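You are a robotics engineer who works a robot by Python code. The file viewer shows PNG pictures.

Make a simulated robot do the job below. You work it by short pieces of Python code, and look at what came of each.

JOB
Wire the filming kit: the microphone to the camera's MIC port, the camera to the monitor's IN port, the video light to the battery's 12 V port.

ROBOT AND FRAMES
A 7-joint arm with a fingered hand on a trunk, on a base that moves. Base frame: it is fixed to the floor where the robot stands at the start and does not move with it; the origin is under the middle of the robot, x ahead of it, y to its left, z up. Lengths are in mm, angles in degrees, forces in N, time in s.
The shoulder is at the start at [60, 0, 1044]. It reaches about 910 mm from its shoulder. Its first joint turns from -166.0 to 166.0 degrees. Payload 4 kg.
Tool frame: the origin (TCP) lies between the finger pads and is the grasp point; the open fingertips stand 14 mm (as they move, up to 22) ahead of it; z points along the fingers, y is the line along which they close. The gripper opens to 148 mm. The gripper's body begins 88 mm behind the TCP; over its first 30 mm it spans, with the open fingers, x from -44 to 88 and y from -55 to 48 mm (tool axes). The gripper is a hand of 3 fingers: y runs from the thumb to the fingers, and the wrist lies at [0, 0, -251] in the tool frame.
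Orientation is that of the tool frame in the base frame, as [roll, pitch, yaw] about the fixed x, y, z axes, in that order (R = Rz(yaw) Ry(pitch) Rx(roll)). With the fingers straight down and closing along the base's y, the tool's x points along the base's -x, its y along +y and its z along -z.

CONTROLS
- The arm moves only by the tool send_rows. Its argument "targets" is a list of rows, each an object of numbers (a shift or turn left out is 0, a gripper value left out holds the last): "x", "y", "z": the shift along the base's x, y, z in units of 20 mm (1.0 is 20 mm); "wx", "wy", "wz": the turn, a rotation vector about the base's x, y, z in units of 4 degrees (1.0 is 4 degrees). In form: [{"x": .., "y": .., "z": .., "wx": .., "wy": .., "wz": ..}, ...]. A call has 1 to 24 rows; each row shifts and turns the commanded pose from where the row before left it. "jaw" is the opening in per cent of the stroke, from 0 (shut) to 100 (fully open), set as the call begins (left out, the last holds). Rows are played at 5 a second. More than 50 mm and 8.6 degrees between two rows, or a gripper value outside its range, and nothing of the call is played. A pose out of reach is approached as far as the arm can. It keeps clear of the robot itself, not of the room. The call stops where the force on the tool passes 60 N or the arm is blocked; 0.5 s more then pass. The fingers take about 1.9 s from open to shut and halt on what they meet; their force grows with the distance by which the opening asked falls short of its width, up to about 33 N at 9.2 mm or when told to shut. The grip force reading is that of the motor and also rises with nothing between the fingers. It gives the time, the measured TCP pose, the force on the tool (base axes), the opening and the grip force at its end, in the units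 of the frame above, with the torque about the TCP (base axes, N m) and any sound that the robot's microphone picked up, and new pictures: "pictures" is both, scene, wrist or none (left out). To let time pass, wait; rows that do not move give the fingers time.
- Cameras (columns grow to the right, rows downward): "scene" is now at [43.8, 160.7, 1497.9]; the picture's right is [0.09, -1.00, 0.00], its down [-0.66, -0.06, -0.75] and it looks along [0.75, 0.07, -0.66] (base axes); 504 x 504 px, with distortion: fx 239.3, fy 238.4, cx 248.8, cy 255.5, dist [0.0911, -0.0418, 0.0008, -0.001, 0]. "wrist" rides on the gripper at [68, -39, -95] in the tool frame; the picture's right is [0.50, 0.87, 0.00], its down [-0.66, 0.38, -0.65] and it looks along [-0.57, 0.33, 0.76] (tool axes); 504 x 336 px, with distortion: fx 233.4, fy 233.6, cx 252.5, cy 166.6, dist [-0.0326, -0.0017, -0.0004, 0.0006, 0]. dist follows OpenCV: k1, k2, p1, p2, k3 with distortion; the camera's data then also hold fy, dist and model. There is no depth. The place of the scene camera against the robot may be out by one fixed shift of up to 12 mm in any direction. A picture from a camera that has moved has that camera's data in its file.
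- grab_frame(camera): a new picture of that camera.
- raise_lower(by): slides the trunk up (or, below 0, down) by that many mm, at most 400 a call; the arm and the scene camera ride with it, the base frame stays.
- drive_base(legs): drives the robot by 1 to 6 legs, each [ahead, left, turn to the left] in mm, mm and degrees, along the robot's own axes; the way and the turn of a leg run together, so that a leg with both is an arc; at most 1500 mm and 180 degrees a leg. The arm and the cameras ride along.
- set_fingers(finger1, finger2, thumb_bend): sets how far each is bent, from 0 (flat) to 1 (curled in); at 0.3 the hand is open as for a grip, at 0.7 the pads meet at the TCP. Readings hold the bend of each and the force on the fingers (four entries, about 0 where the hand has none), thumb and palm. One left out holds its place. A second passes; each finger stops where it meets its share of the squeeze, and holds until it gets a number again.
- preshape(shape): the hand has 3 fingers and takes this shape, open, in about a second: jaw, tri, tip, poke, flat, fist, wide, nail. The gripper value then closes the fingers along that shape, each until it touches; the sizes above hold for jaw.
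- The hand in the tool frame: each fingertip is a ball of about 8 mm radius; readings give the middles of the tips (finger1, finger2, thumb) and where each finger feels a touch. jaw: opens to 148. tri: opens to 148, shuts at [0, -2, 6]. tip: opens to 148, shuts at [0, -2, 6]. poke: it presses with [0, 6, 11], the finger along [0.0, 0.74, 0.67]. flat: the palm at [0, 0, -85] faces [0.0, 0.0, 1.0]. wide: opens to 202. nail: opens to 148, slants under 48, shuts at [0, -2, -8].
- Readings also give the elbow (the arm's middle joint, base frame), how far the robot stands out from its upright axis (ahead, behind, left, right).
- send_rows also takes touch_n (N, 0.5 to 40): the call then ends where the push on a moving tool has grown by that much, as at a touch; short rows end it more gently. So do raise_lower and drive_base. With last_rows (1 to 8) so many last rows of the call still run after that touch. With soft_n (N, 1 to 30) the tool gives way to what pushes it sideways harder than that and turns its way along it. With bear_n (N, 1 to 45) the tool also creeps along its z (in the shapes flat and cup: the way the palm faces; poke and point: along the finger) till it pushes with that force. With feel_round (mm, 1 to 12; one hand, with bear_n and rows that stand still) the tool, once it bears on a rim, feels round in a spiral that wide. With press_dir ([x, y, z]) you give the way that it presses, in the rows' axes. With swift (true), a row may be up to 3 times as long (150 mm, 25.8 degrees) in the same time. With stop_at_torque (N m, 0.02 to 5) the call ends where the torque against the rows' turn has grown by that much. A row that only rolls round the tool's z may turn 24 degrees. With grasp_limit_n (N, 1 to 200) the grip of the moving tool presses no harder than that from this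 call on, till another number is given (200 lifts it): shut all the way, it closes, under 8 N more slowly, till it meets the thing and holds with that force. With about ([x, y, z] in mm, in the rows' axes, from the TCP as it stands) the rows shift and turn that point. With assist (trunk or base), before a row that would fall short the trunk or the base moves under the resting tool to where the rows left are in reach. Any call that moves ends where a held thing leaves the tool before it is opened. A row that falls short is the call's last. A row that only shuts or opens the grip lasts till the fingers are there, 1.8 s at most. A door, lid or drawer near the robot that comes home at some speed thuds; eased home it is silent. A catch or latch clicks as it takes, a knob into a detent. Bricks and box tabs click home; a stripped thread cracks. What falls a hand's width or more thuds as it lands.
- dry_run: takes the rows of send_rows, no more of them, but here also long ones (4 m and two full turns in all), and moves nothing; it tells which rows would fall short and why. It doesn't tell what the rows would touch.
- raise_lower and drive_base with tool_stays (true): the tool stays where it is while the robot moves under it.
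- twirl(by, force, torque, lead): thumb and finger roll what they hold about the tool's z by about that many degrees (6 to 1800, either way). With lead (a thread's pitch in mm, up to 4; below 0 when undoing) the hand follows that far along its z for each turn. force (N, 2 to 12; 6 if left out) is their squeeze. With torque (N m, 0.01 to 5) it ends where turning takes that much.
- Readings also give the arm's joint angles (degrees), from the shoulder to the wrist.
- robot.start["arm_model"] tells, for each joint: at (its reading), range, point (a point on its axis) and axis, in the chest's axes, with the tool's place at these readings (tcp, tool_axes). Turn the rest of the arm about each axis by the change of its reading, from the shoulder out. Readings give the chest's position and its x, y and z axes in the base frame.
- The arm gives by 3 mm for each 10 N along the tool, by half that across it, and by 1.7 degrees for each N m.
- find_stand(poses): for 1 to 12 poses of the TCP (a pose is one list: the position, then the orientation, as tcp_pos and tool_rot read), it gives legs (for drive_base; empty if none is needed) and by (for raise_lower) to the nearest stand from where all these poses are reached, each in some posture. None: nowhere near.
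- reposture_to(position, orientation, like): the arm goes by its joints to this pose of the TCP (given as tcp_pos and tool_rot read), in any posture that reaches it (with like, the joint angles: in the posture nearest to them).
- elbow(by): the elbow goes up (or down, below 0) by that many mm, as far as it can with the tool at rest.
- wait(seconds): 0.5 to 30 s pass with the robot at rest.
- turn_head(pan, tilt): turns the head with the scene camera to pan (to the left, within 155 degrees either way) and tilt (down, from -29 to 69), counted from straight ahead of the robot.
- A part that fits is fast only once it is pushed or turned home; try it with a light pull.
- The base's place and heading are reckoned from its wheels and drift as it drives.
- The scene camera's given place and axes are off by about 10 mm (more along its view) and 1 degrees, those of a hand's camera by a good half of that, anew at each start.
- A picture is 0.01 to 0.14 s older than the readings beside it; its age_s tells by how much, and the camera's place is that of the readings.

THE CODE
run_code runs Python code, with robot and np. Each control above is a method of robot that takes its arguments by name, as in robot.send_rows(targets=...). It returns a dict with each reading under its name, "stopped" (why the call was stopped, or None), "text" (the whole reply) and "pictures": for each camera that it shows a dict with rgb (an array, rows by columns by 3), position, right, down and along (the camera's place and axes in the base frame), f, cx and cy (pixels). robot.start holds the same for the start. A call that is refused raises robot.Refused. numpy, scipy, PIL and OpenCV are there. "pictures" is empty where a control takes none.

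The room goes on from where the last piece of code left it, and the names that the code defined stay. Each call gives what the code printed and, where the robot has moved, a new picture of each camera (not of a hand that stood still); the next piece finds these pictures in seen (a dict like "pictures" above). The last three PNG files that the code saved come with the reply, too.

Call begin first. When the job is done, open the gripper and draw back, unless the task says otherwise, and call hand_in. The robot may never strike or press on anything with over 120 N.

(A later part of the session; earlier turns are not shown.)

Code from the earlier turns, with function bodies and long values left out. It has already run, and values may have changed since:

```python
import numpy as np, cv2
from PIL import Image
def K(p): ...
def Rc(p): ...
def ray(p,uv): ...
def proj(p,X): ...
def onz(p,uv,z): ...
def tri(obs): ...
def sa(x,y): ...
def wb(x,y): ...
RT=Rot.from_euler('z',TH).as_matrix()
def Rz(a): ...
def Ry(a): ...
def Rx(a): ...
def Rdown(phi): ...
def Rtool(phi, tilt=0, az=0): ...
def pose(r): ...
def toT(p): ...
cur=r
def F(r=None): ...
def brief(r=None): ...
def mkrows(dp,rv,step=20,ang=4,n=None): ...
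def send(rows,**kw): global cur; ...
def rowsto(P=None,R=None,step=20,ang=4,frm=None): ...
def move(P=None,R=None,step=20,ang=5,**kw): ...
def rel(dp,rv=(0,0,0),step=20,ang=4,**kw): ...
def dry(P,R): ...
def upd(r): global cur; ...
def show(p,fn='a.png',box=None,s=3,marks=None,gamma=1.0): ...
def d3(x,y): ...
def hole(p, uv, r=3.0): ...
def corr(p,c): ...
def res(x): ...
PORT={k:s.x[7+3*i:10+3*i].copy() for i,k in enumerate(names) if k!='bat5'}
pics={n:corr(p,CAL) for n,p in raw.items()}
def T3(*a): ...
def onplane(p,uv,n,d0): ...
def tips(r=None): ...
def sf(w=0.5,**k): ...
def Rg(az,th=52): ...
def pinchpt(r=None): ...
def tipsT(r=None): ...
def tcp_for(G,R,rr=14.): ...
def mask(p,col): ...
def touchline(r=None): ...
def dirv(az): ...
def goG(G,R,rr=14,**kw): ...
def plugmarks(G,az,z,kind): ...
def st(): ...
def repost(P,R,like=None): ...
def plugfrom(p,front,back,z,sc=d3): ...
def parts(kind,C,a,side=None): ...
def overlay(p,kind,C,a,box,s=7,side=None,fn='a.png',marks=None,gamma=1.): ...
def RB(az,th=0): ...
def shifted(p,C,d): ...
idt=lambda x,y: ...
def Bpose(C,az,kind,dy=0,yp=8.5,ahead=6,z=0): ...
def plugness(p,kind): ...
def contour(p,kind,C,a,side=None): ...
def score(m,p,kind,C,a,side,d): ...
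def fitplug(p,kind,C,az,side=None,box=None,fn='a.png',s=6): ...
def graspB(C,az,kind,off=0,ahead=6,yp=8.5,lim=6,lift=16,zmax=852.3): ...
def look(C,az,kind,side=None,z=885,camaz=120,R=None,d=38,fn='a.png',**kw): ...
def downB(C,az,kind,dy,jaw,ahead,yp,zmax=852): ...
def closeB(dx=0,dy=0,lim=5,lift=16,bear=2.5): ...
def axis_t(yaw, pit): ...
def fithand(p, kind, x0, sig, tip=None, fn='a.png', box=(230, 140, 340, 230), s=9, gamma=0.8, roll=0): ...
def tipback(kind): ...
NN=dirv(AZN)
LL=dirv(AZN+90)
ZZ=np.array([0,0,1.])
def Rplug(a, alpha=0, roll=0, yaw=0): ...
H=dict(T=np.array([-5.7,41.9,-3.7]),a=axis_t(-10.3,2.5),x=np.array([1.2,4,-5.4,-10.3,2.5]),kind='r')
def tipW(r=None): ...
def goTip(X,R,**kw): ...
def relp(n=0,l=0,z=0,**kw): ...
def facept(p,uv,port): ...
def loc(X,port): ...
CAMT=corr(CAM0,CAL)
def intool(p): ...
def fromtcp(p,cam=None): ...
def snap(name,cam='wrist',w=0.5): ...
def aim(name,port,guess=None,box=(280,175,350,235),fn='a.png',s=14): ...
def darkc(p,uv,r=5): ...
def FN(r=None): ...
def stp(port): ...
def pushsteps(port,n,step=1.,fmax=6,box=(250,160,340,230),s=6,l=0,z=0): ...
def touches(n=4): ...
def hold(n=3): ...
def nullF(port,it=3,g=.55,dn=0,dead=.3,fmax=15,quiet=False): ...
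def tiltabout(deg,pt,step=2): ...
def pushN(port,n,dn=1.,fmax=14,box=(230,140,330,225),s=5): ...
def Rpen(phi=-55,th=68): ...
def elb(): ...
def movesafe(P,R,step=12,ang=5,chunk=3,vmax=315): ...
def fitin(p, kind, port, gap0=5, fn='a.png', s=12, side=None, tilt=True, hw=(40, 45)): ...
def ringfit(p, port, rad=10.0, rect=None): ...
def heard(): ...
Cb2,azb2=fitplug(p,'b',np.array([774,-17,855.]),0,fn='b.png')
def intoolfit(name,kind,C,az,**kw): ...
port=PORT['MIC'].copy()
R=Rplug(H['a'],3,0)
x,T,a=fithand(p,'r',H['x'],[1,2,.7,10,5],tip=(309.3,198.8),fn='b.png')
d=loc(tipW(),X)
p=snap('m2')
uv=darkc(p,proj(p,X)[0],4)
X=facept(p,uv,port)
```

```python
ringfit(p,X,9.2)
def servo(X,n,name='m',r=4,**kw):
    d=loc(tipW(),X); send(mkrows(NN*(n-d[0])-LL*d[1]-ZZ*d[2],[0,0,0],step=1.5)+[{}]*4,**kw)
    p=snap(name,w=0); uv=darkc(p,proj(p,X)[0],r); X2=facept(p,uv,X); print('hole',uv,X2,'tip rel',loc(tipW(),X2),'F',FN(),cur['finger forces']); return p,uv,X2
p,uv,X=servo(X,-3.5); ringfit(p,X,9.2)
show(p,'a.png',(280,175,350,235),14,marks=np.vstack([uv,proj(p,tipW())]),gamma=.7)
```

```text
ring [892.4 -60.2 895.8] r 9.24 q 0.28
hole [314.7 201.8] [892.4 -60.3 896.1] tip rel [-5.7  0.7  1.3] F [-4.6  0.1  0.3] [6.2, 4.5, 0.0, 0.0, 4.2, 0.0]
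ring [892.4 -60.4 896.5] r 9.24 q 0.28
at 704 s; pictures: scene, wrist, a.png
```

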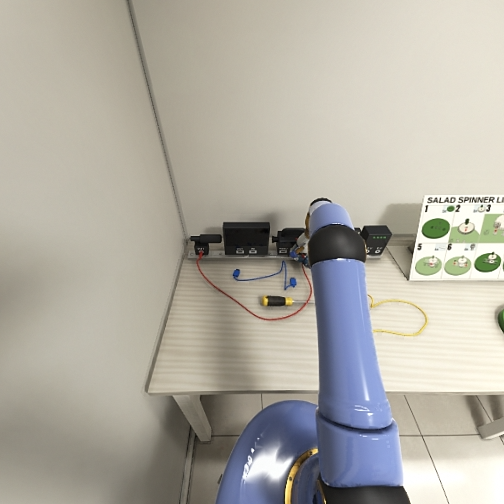

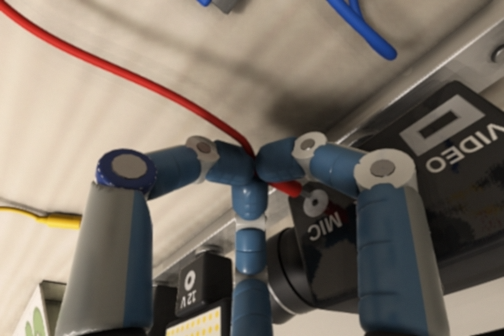

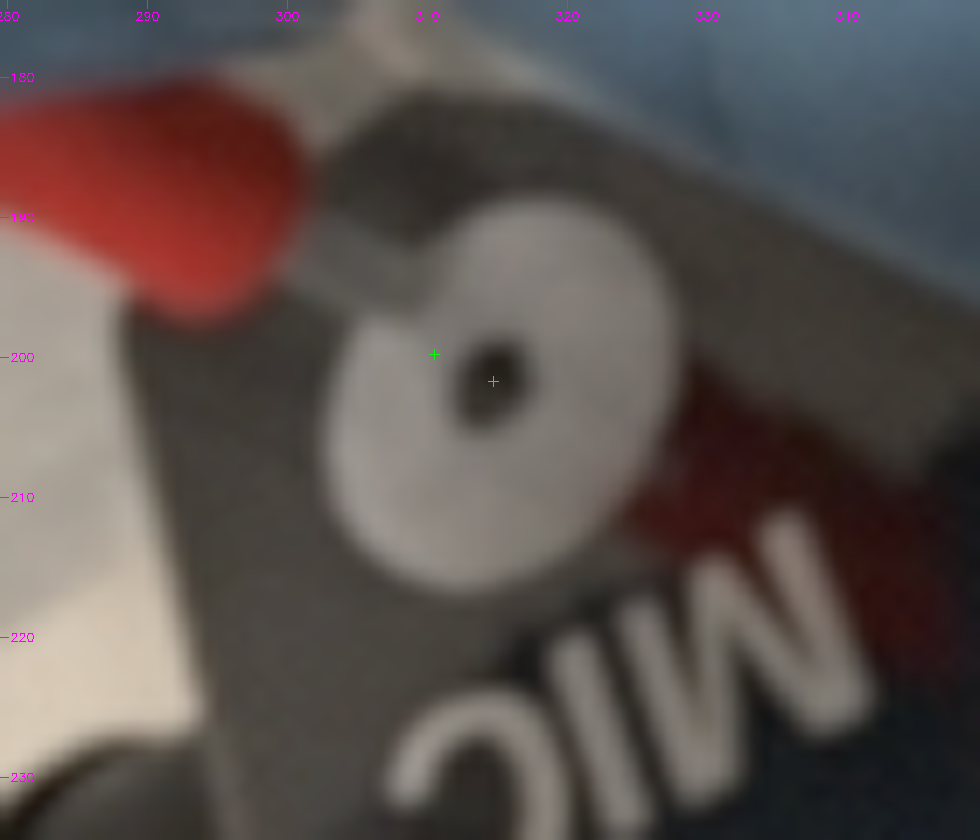

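```python
st(); print(RT.T@np.array(cur['ft_torque']))
relp(n=-5,step=2); hold(3); st(); print(RT.T@np.array(cur['ft_torque']))
p=snap('m3',w=0); show(p,'a.png',(230,140,350,235),9,gamma=.7)
show(p,'b.png',None,2,gamma=.7)
```

```text
ff [6.2, 4.5, 0.0, 0.0, 4.2, 0.0] g 6.2 w 4.0 tips [[10.4, 3.9, -8.3], [-7.7, 2.0, -8.8], [-0.7, -9.0, -9.3]] F [-4.6  0.   0.3] touch [[4.7, 4.7, -3.3], [-3.3, 2.4, -4.5], [-1.2, -2.6, -7.5]]
[-0. -0.  0.]
   ff [5.5, 4.4, 0.1, 0.0, 2.8, 0.0] g 4.1 w 2.7 tips [[8.6, 4.7, -8.2], [-8.2, 3.2, -8.4], [0.7, -7.7, -9.3]] F [ 0.6  0.1 -0.1] touch [[4.0, 4.5, -4.6], [-2.5, 2.7, -4.1], [-2.2, -1.0, -6.3]]
[ 0.  0. -0.]
at 706 s; pictures: scene, wrist, a.png, b.png
```

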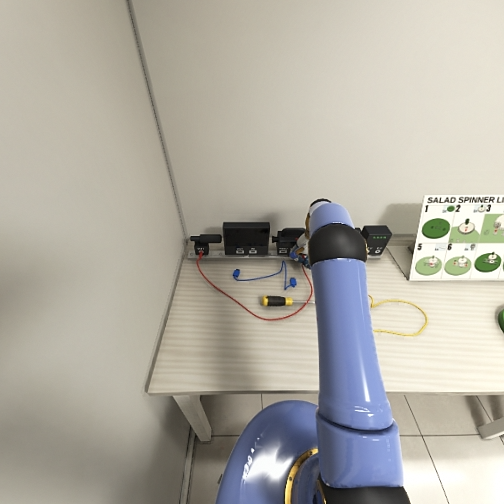

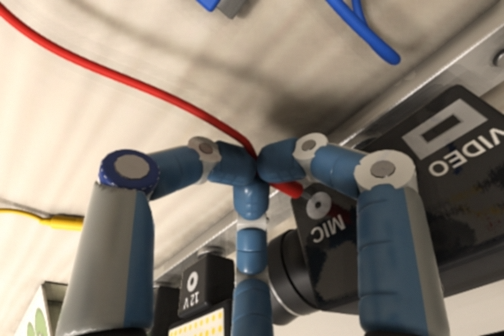

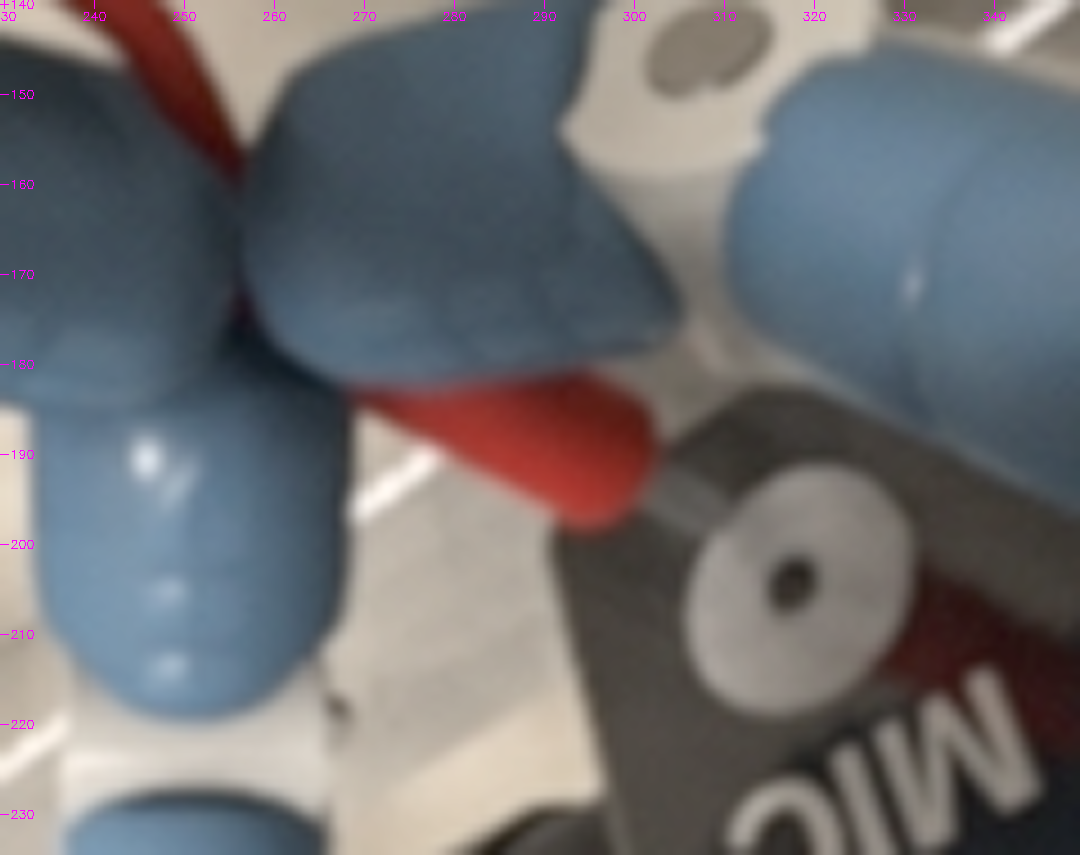

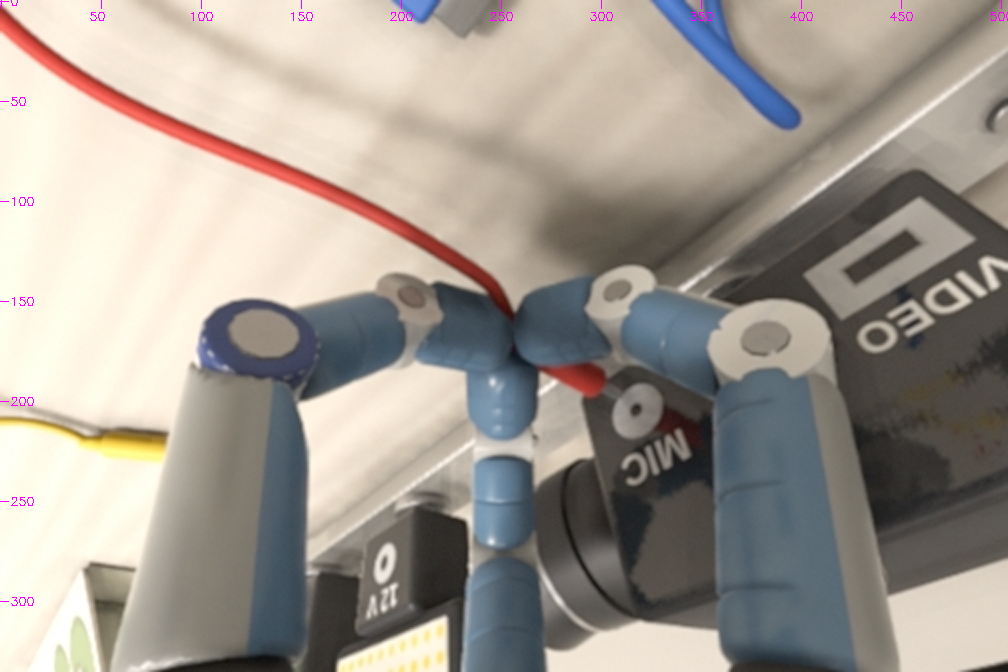

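```python
q=pics['m2']; Xc=facept(q,(309.8,199.2),PORT['MIC']); P2,R2=q['tcp']; Tc=R2.T@(Xc-P2); print('tip at contact (tool)',Tc)
ims=[]
for nm in ['m2','m3']:
    x,T,a=fithand(pics[nm],'r',[0,8,-4.6,-14,12],[1,4,.7,12,12],fn=None,s=7,gamma=.6); ims.append(fithand.img)
Image.fromarray(np.hstack(ims)).save('a.png')
```

```text
tip at contact (tool) [-10.6  47.    5.2]
in hand [  0.4   8.   -4.4 -16.6  12.8] tip [-10.3  44.1   4.2] [[306.9 198.7]]
in hand [  1.1   8.3  -4.1 -16.9  13.1] tip [-9.8 44.3  4.6] [[307.5 197.8]]
at 706 s; pictures: a.png
```

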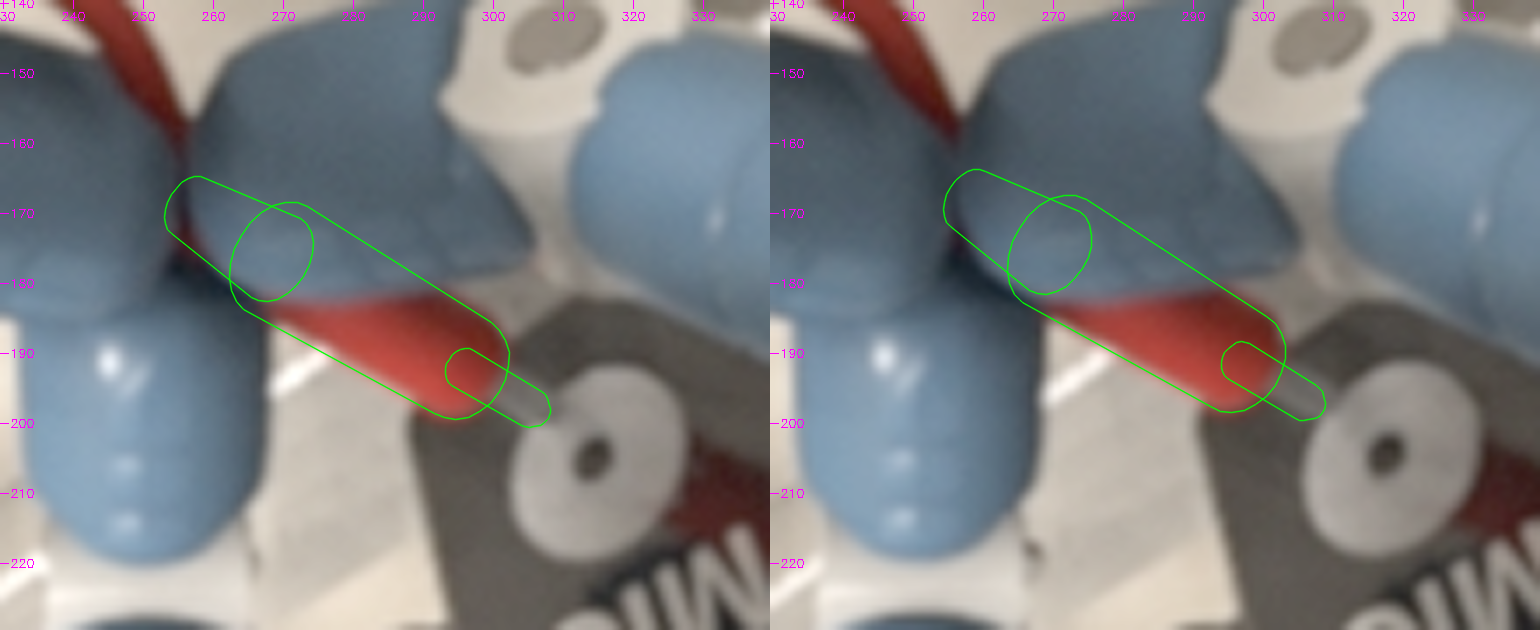

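```python
def tipray(uv,depth):
    o,d=ray(dict(CAMT),uv); return o+d/np.linalg.norm(d)*depth
dep=np.linalg.norm(Tc-np.array(CAMT['position'])); T=tipray((311,197.8),dep+.3); a=T-np.array([.3,4,-4.3]); a/=np.linalg.norm(a); print(T,a)
H.update(T=T,a=a)
p=pics['m3']; uv=darkc(p,(317.5,204),4); X=facept(p,uv,port); print(loc(tipW(),X))
R=Rplug(a,0,0)
send(rowsto(X-NN*4.5-R@T,R,2.5,3)+[{}]*3,jaw=0,grasp_limit_n=5); st()
p=snap('m4',w=0); uv=darkc(p,proj(p,X)[0],4); X=facept(p,uv,X); print('hole',uv,X,'tip rel',loc(tipW(),X))
show(p,'a.png',(280,175,350,235),14,marks=np.vstack([uv,proj(p,tipW())]),gamma=.7)
```

```text
[-9.8 47.4  6. ] [-0.2  0.9  0.2]
[-1.9 -2.  -5.5]
   ff [4.9, 4.0, 0.0, 0.0, 2.5, 0.1] g 3.8 w 2.5 tips [[8.6, 4.7, -8.2], [-8.2, 3.2, -8.4], [0.7, -7.7, -9.3]] F [ 0.1  0.1 -0.1] touch [[3.1, 4.2, -4.6], [-2.9, 2.6, -3.7], [-1.9, -1.6, -7.9]]
hole [316.4 200. ] [892.4 -60.2 895.8] tip rel [-4.7 -0.9 -0.7]
at 707 s; pictures: scene, wrist, a.png
```

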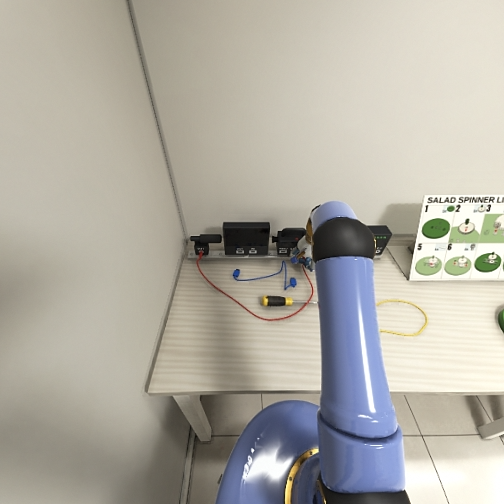

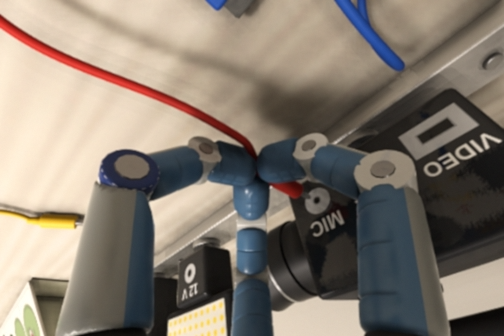

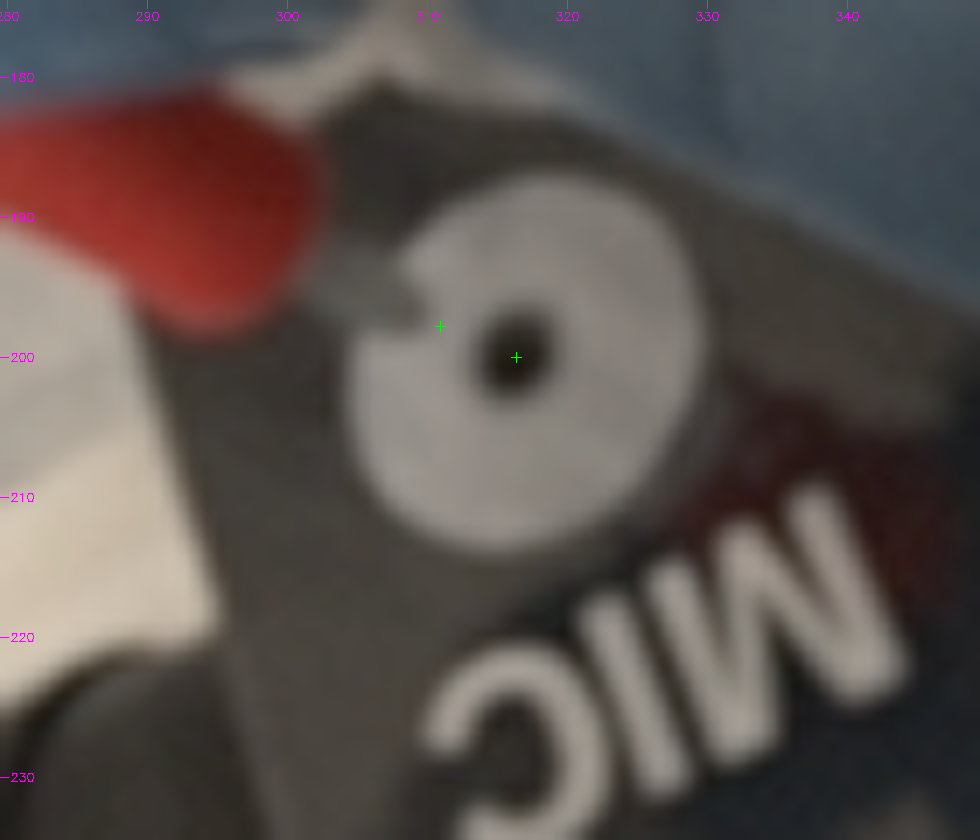

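```python
H['T']=tipray((309.8,196.7),dep)
p,uv,X=servo(X,-1.5); i1=show(p,None,(280,175,350,235),9,marks=np.vstack([uv,proj(p,tipW())]),gamma=.7)
d=loc(tipW(),X)
send(mkrows(NN*2.5-LL*d[1]*.7-ZZ*d[2]*.7,[0,0,0],step=1.3)+[{}]*3); stp(X)
p=snap('m5',w=0); i2=show(p,None,(280,175,350,235),9,marks=proj(p,tipW()),gamma=.7)
Image.fromarray(np.hstack([i1,i2])).save('a.png')
```

```text
hole [311.6 197.1] [892.4 -58.3 896.6] tip rel [-1.2 -0.5 -0.2] F [ 0.3  0.1 -0.4] [5.0, 4.0, 0.1, 0.0, 2.5, 0.0]
  tip [ 0.4 -2.3  0. ] F(n,l,z) [-0.1 -0.2 -0.2] ff [4.9, 4.0, 0.0, 0.0, 2.4, 0.0] w 2.5 stop  []
at 710 s; pictures: scene, wrist, a.png
```

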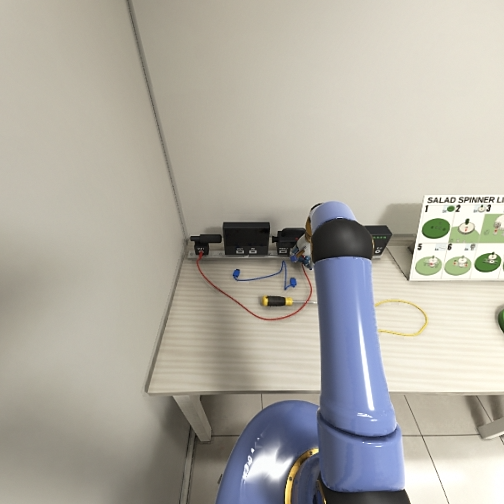

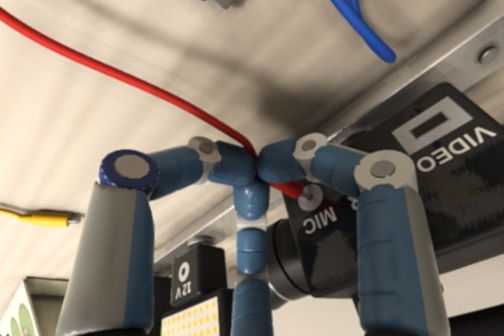

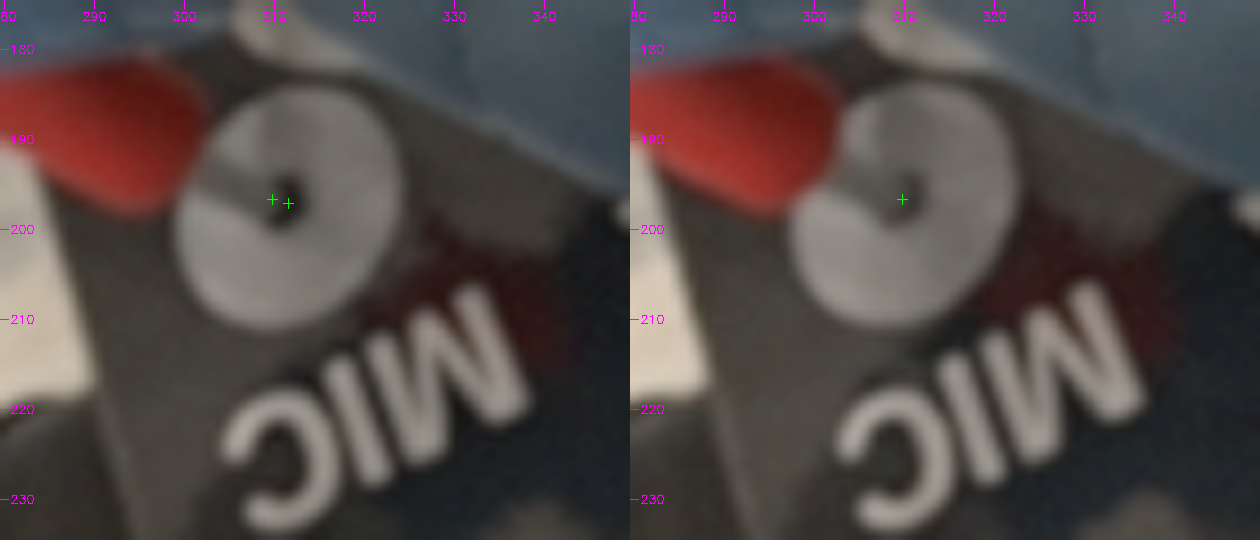

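```python
def pushN(port,n,dn=1.,fmax=14,box=(230,140,330,225),s=5):
    ims=[]
    for i in range(n):
        nullF(port,1,dn=dn); ims.append(show(snap('t',w=0) ,None,box,s,gamma=.7)) if not heard() else None
        if -FN()[0]>fmax or cur['stopped'] or heard(): break
    if heard(): ims.append(show(snap('t',w=0),None,box,s,gamma=.7))
    ims=ims[-6:]
    while len(ims)%3: ims.append(np.zeros_like(ims[0]))
    Image.fromarray(np.vstack([np.hstack(ims[i:i+3]) for i in range(0,len(ims),3)])).save('a.png'); st()
pushN(X,6,dn=1.5,fmax=5,box=(245,155,335,225),s=5)
```

```text
tip [ 1.8 -2.  -0.6] F(n,l,z) [-1.2 -0.1 -0.2] ff [5.0, 4.2, 0.1, 0.0, 2.6, 0.0] w 2.5 stop  []
  tip [ 4.  -2.7 -0.9] F(n,l,z) [-2.6 -0.2 -0.1] ff [5.2, 5.9, 0.0, 0.0, 3.8, 0.1] w 2.5 stop  []
  tip [ 3.3 -1.6  0.1] F(n,l,z) [-3.8 -0.2 -0.1] ff [5.4, 6.1, 0.0, 0.0, 4.1, 0.0] w 2.6 stop  []
  tip [ 3.7 -1.7 -0.3] F(n,l,z) [-4.8 -0.2 -0.2] ff [5.4, 6.4, 0.0, 0.1, 4.4, 0.0] w 2.6 stop  []
  tip [ 6.4 -1.9  0.1] F(n,l,z) [-5.   0.3  0.4] ff [5.6, 6.3, 0.1, 0.0, 4.7, 0.0] w 2.6 stop  []
  tip [ 8.1 -0.4  0.6] F(n,l,z) [-8.   0.4  0.2] ff [5.9, 7.2, 0.0, 0.0, 5.7, 0.1] w 3.1 stop  []
   ff [5.9, 7.2, 0.0, 0.0, 5.7, 0.1] g 4.7 w 3.1 tips [[9.9, 4.5, -7.1], [-7.8, 0.3, -8.9], [0.7, -8.6, -9.6]] F [-8.1  0.2  0.2] touch [[3.9, 2.9, -5.1], [-2.7, 1.1, -3.5], [-2.2, -3.4, -6.0]]
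at 716 s; pictures: scene, wrist, a.png
```

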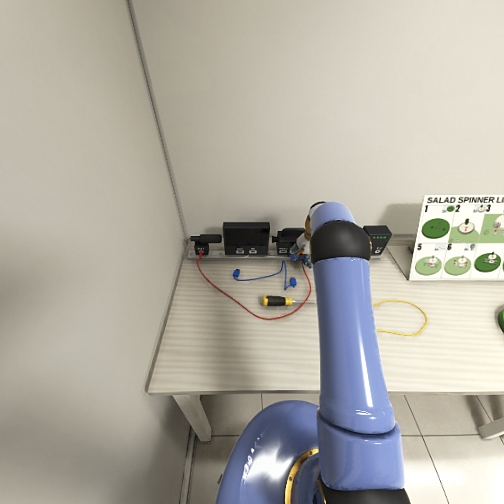

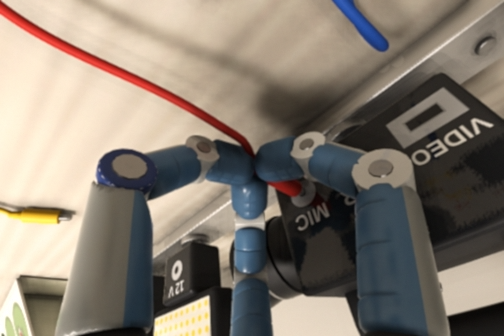

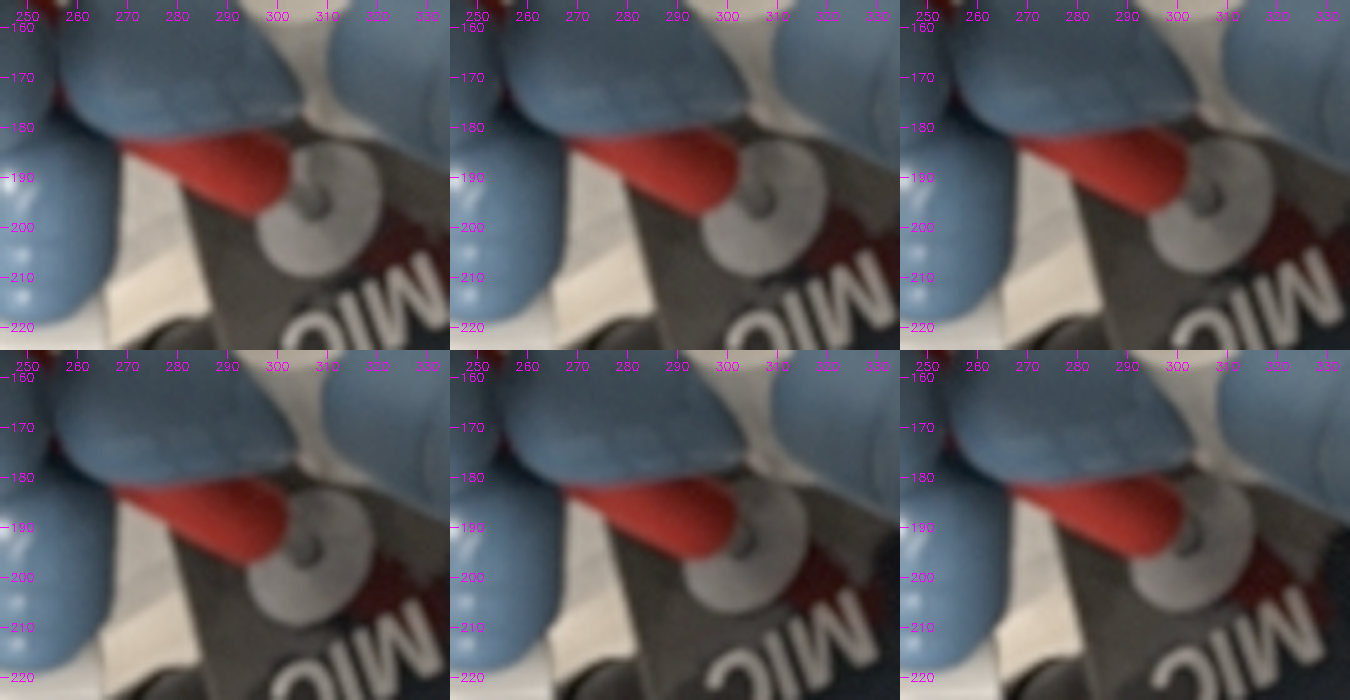

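```python
send([{}]*3,jaw=0,grasp_limit_n=10); stp(X); st()
pushN(X,6,dn=1.5,fmax=14.5,box=(245,155,335,225),s=5); print(RT.T@np.array(cur['ft_torque'])*1000)
```

```text
tip [ 8.2 -0.3  0.6] F(n,l,z) [-8.1  0.6  0.1] ff [5.9, 7.2, 0.1, 0.0, 5.8, 0.0] w 3.1 stop  []
   ff [5.9, 7.2, 0.1, 0.0, 5.8, 0.0] g 4.9 w 3.1 tips [[9.9, 4.5, -7.1], [-7.8, 0.3, -8.9], [0.7, -8.6, -9.6]] F [-8.1  0.4  0.1] touch [[4.0, 2.8, -4.8], [-2.9, 0.4, -3.7], [-2.6, -4.5, -6.2]]
  tip [ 8.9 -1.7 -0.8] F(n,l,z) [-9.3  0.5  0. ] ff [7.4, 8.7, 0.1, 0.0, 8.0, 0.0] w 3.4 stop  []
  tip [ 9.8 -1.2  0.3] F(n,l,z) [-11.3   0.4   0.4] ff [9.4, 8.4, 0.0, 0.0, 9.0, 0.0] w 3.7 stop  []
  tip [10.6 -0.6  1.3] F(n,l,z) [-12.1  -0.    0.2] ff [10.0, 8.8, 0.0, 0.0, 9.8, 0.1] w 3.7 stop  []
  tip [10.5 -0.6 -0.2] F(n,l,z) [-14.8   0.5   0.6] ff [9.3, 9.5, 0.0, 0.0, 11.3, 0.0] w 3.7 stop  []
   ff [9.3, 9.5, 0.0, 0.0, 11.3, 0.0] g 9.6 w 3.7 tips [[9.5, 3.8, -8.8], [-7.8, -0.6, -9.0], [0.2, -10.2, -9.0]] F [-14.8   0.2   0.6] touch [[4.3, 1.7, -5.0], [-1.4, 0.7, -5.0], [-1.4, -4.9, -8.5]]
[-20.2 -46.8  30. ]
at 722 s; pictures: scene, wrist, a.png
```

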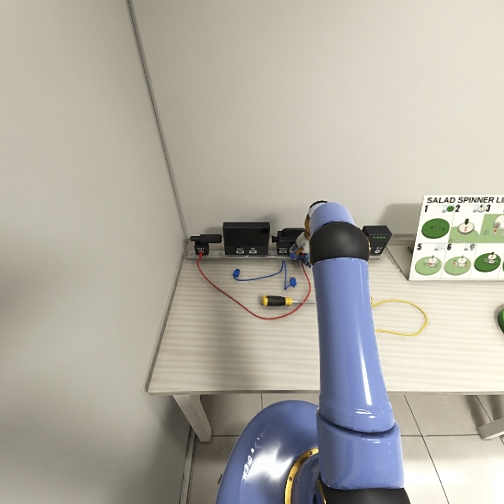

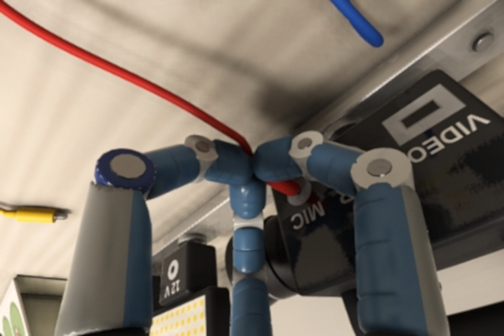

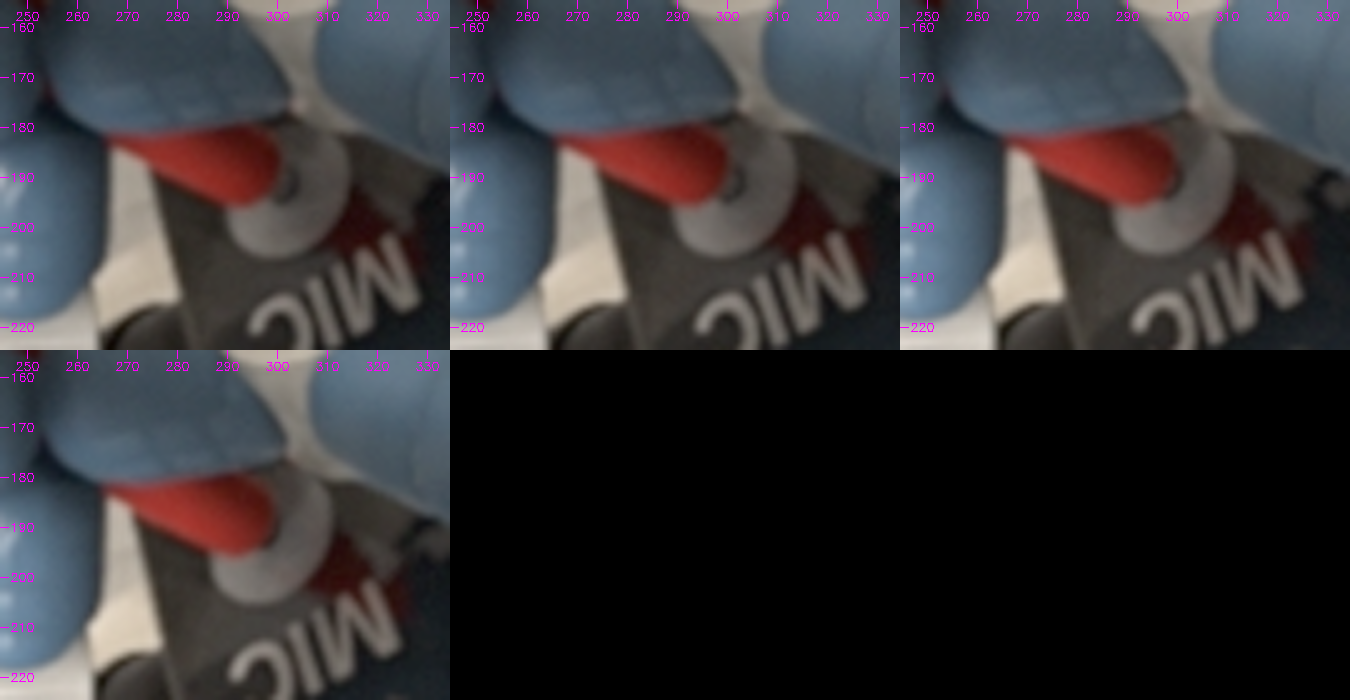

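```python
send([{}]*3,jaw=0,grasp_limit_n=13); stp(X)
pushN(X,4,dn=1.3,fmax=20,box=(245,155,335,225),s=5); print(RT.T@np.array(cur['ft_torque'])*1000)
```

```text
tip [10.7 -0.6 -0.2] F(n,l,z) [-14.6   0.3   0.6] ff [11.8, 12.1, 0.1, 0.0, 13.0, 0.0] w 3.6 stop  []
  tip [11.8 -1.3 -0.3] F(n,l,z) [-16.5   0.6   1.1] ff [12.2, 12.3, 0.0, 0.1, 14.2, 0.0] w 3.6 stop  []
  tip [16.  -0.1  1.7] F(n,l,z) [-10.9   0.4   0.9] ff [12.0, 12.9, 0.0, 0.1, 12.2, 0.1] w 3.7 stop  ['heard: snap']
   ff [12.0, 12.9, 0.0, 0.1, 12.2, 0.1] g 12.8 w 3.7 tips [[8.8, 2.2, -8.1], [-6.9, -0.3, -9.4], [0.2, -10.2, -9.0]] F [-10.9   0.2   0.9] touch [[4.3, 1.9, -5.0], [-2.1, -0.4, -3.8], [-0.6, -4.0, -7.0]]
[ -6.2 -29.3  20. ]
at 725 s; pictures: scene, wrist, a.png
```

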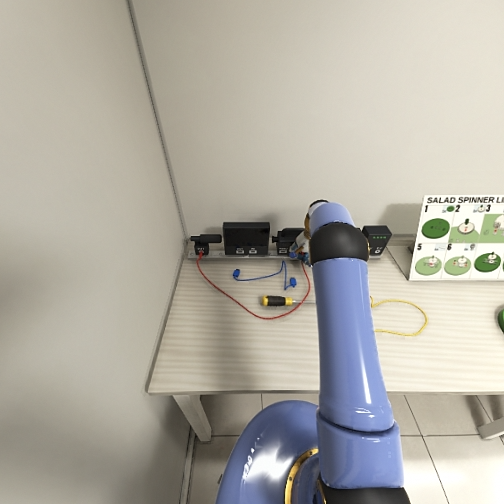

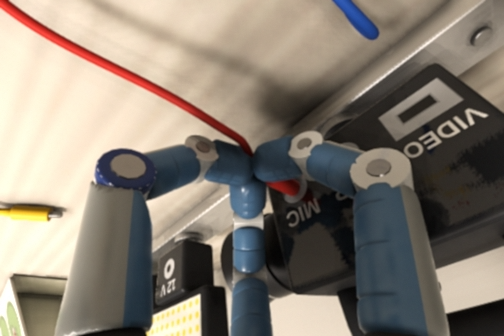

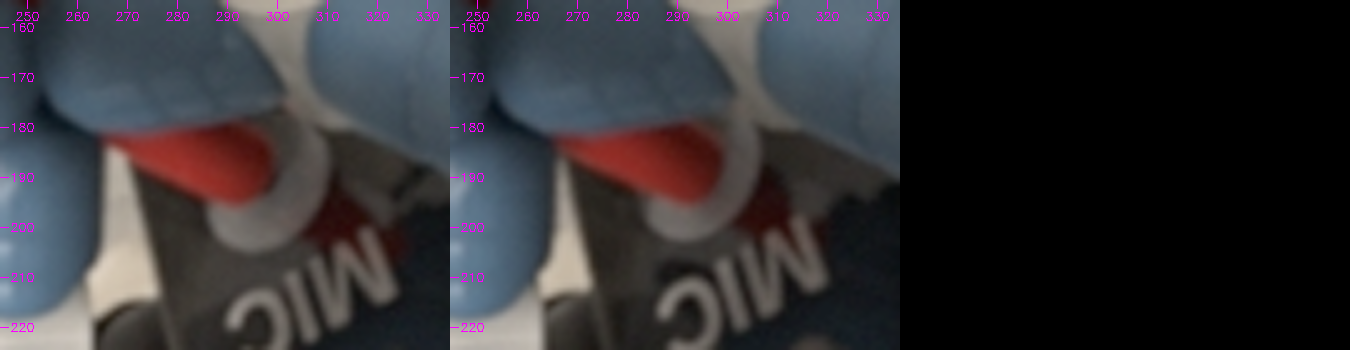

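```python
def finish(X,jaw=14,pull=1.5):
    nullF(X,1,dn=1.2)
    for i in range(14):
        f=FN()
        if f[0]>pull: break
        dn=-np.clip((pull+.3-f[0])*.33,.5,2.5); nullF(X,1,dn=dn)
    nullF(X,1,dn=.8)
    send([{}]*6,jaw=jaw); brief(); st()
finish(X)
R=pose(cur)[1]; rel(-R[:,2]*22-NN*6,step=4,touch_n=2); brief()
p=snap('done2'); X3=ringfit(p,X,9.2); x=fitin(p,'r',X3,0)
```

```text
tip [16.1  0.2  2. ] F(n,l,z) [-12.8   0.3  -0.2] ff [12.4, 13.4, 0.0, 0.0, 12.9, 0.1] w 3.7 stop  []
  tip [15.7  0.2  2. ] F(n,l,z) [-8.3  0.3  0.5] ff [11.9, 14.0, 0.0, 0.1, 12.2, 0.0] w 3.2 stop  []
  tip [13.8 -0.5  2.5] F(n,l,z) [-3.6 -0.3  0.4] ff [7.0, 12.3, 0.1, 0.1, 9.0, 0.1] w 2.3 stop  []
  tip [12.5 -0.5  1.5] F(n,l,z) [-1.  -0.3 -0.2] ff [7.2, 10.8, 0.0, 0.0, 7.2, 0.0] w 2.8 stop  []
  tip [12.4 -0.3  3.1] F(n,l,z) [ 0.3  0.  -0.4] ff [8.5, 12.3, 0.0, 0.0, 0.0, 0.0] w 1.9 stop  []
  tip [12.3 -0.3  3.2] F(n,l,z) [ 0.3 -0.2 -0.3] ff [7.2, 11.0, 0.0, 0.1, 0.0, 0.1] w 1.3 stop  []
  tip [12.3 -0.3  3. ] F(n,l,z) [ 2.6 -0.  -0.1] ff [6.4, 10.4, 0.0, 0.0, 0.0, 0.0] w 1.9 stop  []
  tip [12.4 -0.2  2.7] F(n,l,z) [1.1 0.1 0.5] ff [6.3, 10.3, 0.0, 0.0, 0.1, 0.0] w 1.8 stop  []
t736 stop: None P [857.1 -60.2 895.1] z [0.22, -0.0, -0.98] F [0.1 0.1 0.1] w 20.7 g 0.0 ff [0.0, 0.0, 0.0, 0.1, 0.1, 0.0] J [-1, 53, -14, 67, 16, 49, -29] 
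   ff [0.0, 0.0, 0.0, 0.1, 0.1, 0.0] g 0.0 w 20.7 tips [[16.1, 9.1, -8.1], [-16.6, 10.0, -8.0], [0.2, -19.6, -7.9]] F [0.1 0.1 0.1] touch None
t738 stop: None P [846.2 -61.2 916.2] z [0.22, -0.0, -0.98] F [ 0.3 -0.3  0.2] w 20.7 g 0.0 ff [0.0, 0.0, 0.0, 0.0, 0.0, 0.0] J [-2, 50, -14, 70, 16, 49, -29] 
ring [892.5 -62.3 899.7] r 6.26 q 0.09
gap,l,z,yaw,pitch [ 2.9  0.3 -0.1 -3.8  3. ]
at 738 s; pictures: scene, wrist, a.png
```

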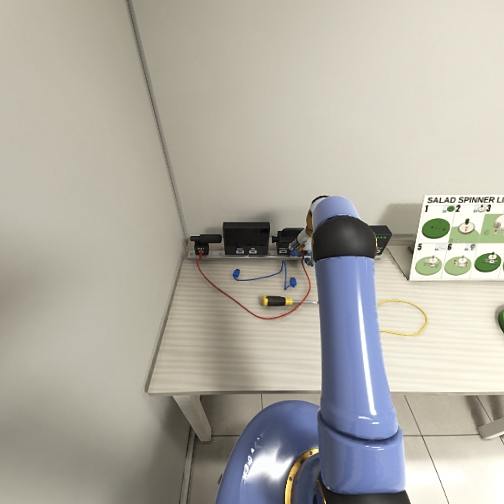

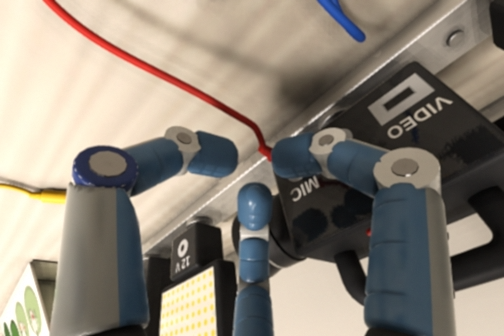

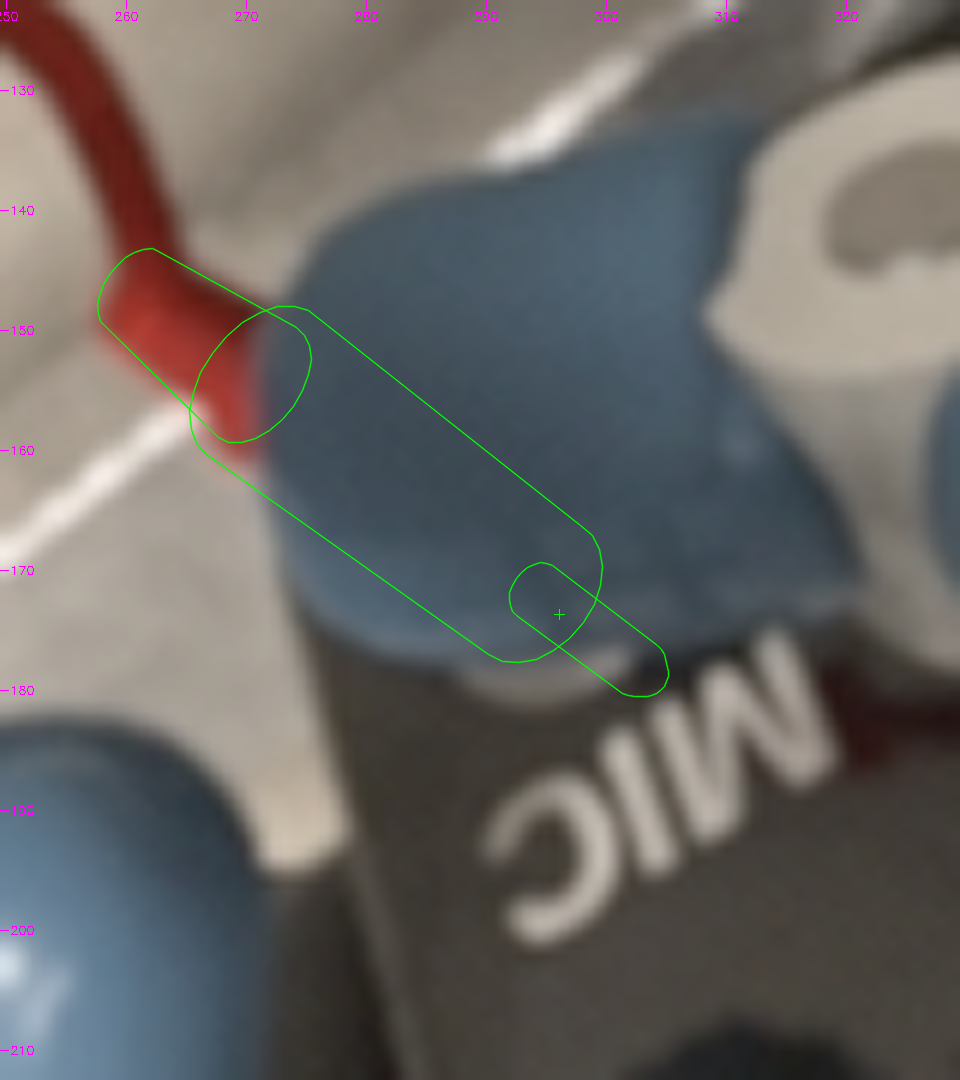

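```python
rel([-14,0,8],step=6); rel([0,-68,0],step=10,touch_n=2); brief()
p=snap('done2'); X3=ringfit(p,X,9.2); x=fitin(p,'r',X3,0); show(p,'b.png',None,2,gamma=.8)
```

```text
t742 stop: None P [ 831.6 -129.3  924.1] z [0.22, -0.0, -0.98] F [ 0.2 -0.4  0. ] w 20.7 g 0.0 ff [0.0, 0.0, 0.0, 0.0, 0.1, 0.0] J [6, 48, -12, 71, 16, 50, -36] 
ring [892.4 -61.4 896.7] r 9.39 q 0.24
gap,l,z,yaw,pitch [0.4 0.3 0.1 0.5 4. ]
at 743 s; pictures: scene, wrist, a.png, b.png
```

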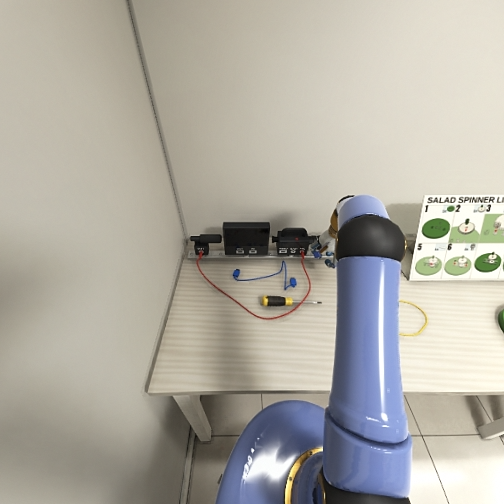

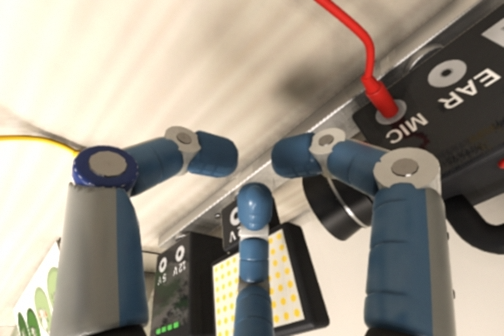

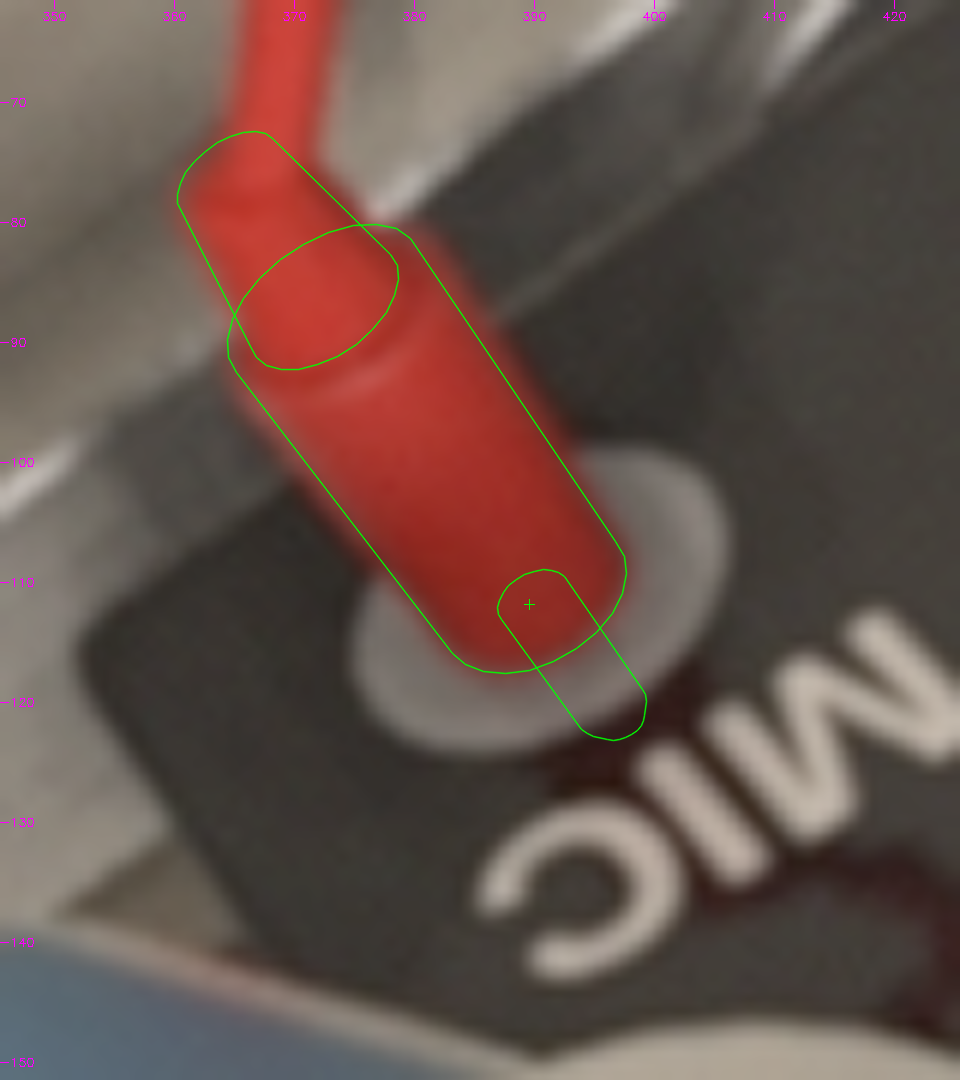

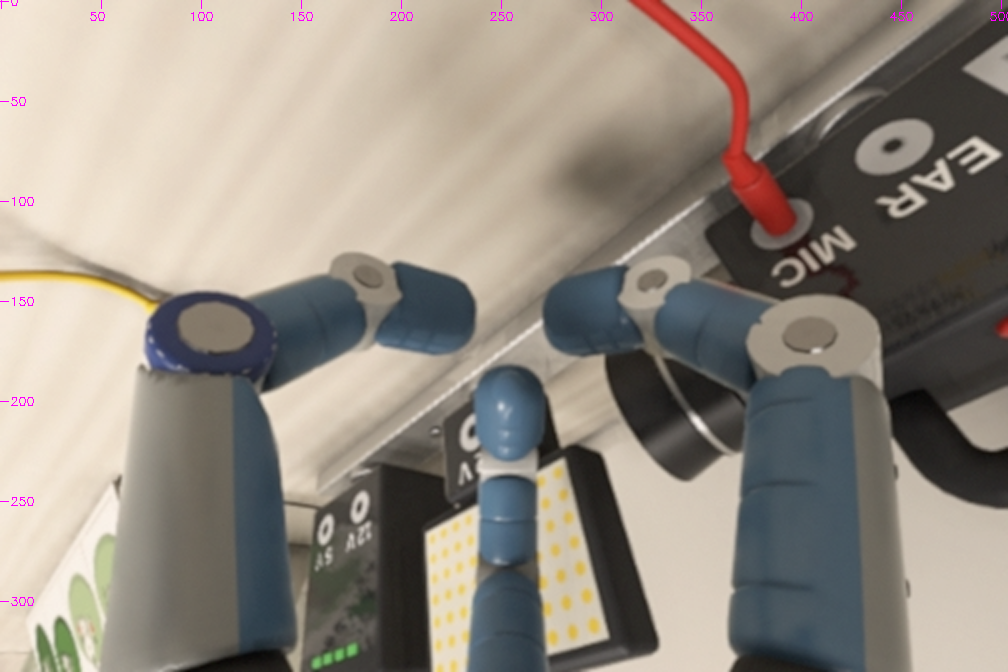

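```python
rel([-25,0,18],step=8)
send(rowsto([790,-45,935],RB(0),12,5),jaw=21)
Cb,azb=look(Cb2,azb2,'b',z=905,d=40); show('look','b.png',None,2,gamma=.8); st()
q=dict(CAMT)
for uv,xx in [((105,167),10),((184,138),8)]:
    print(onplane(q,uv,[1,0,0],xx))
```

```text
fit [771.8 -15.2 855. ] az -0.2 score 134 moved [-2.7 -0.7  0. ]
   ff [0.0, 0.0, 0.0, 0.0, 0.1, 0.0] g 0.1 w 29.5 tips [[20.1, 12.6, -7.3], [-20.4, 11.9, -7.6], [0.4, -23.9, -7.5]] F [-0.1  0.2  0.1] touch None
[ 10.  -56.3 -43.7]
[  8.  -39.  -13.7]
at 748 s; pictures: scene, wrist, a.png, b.png
```

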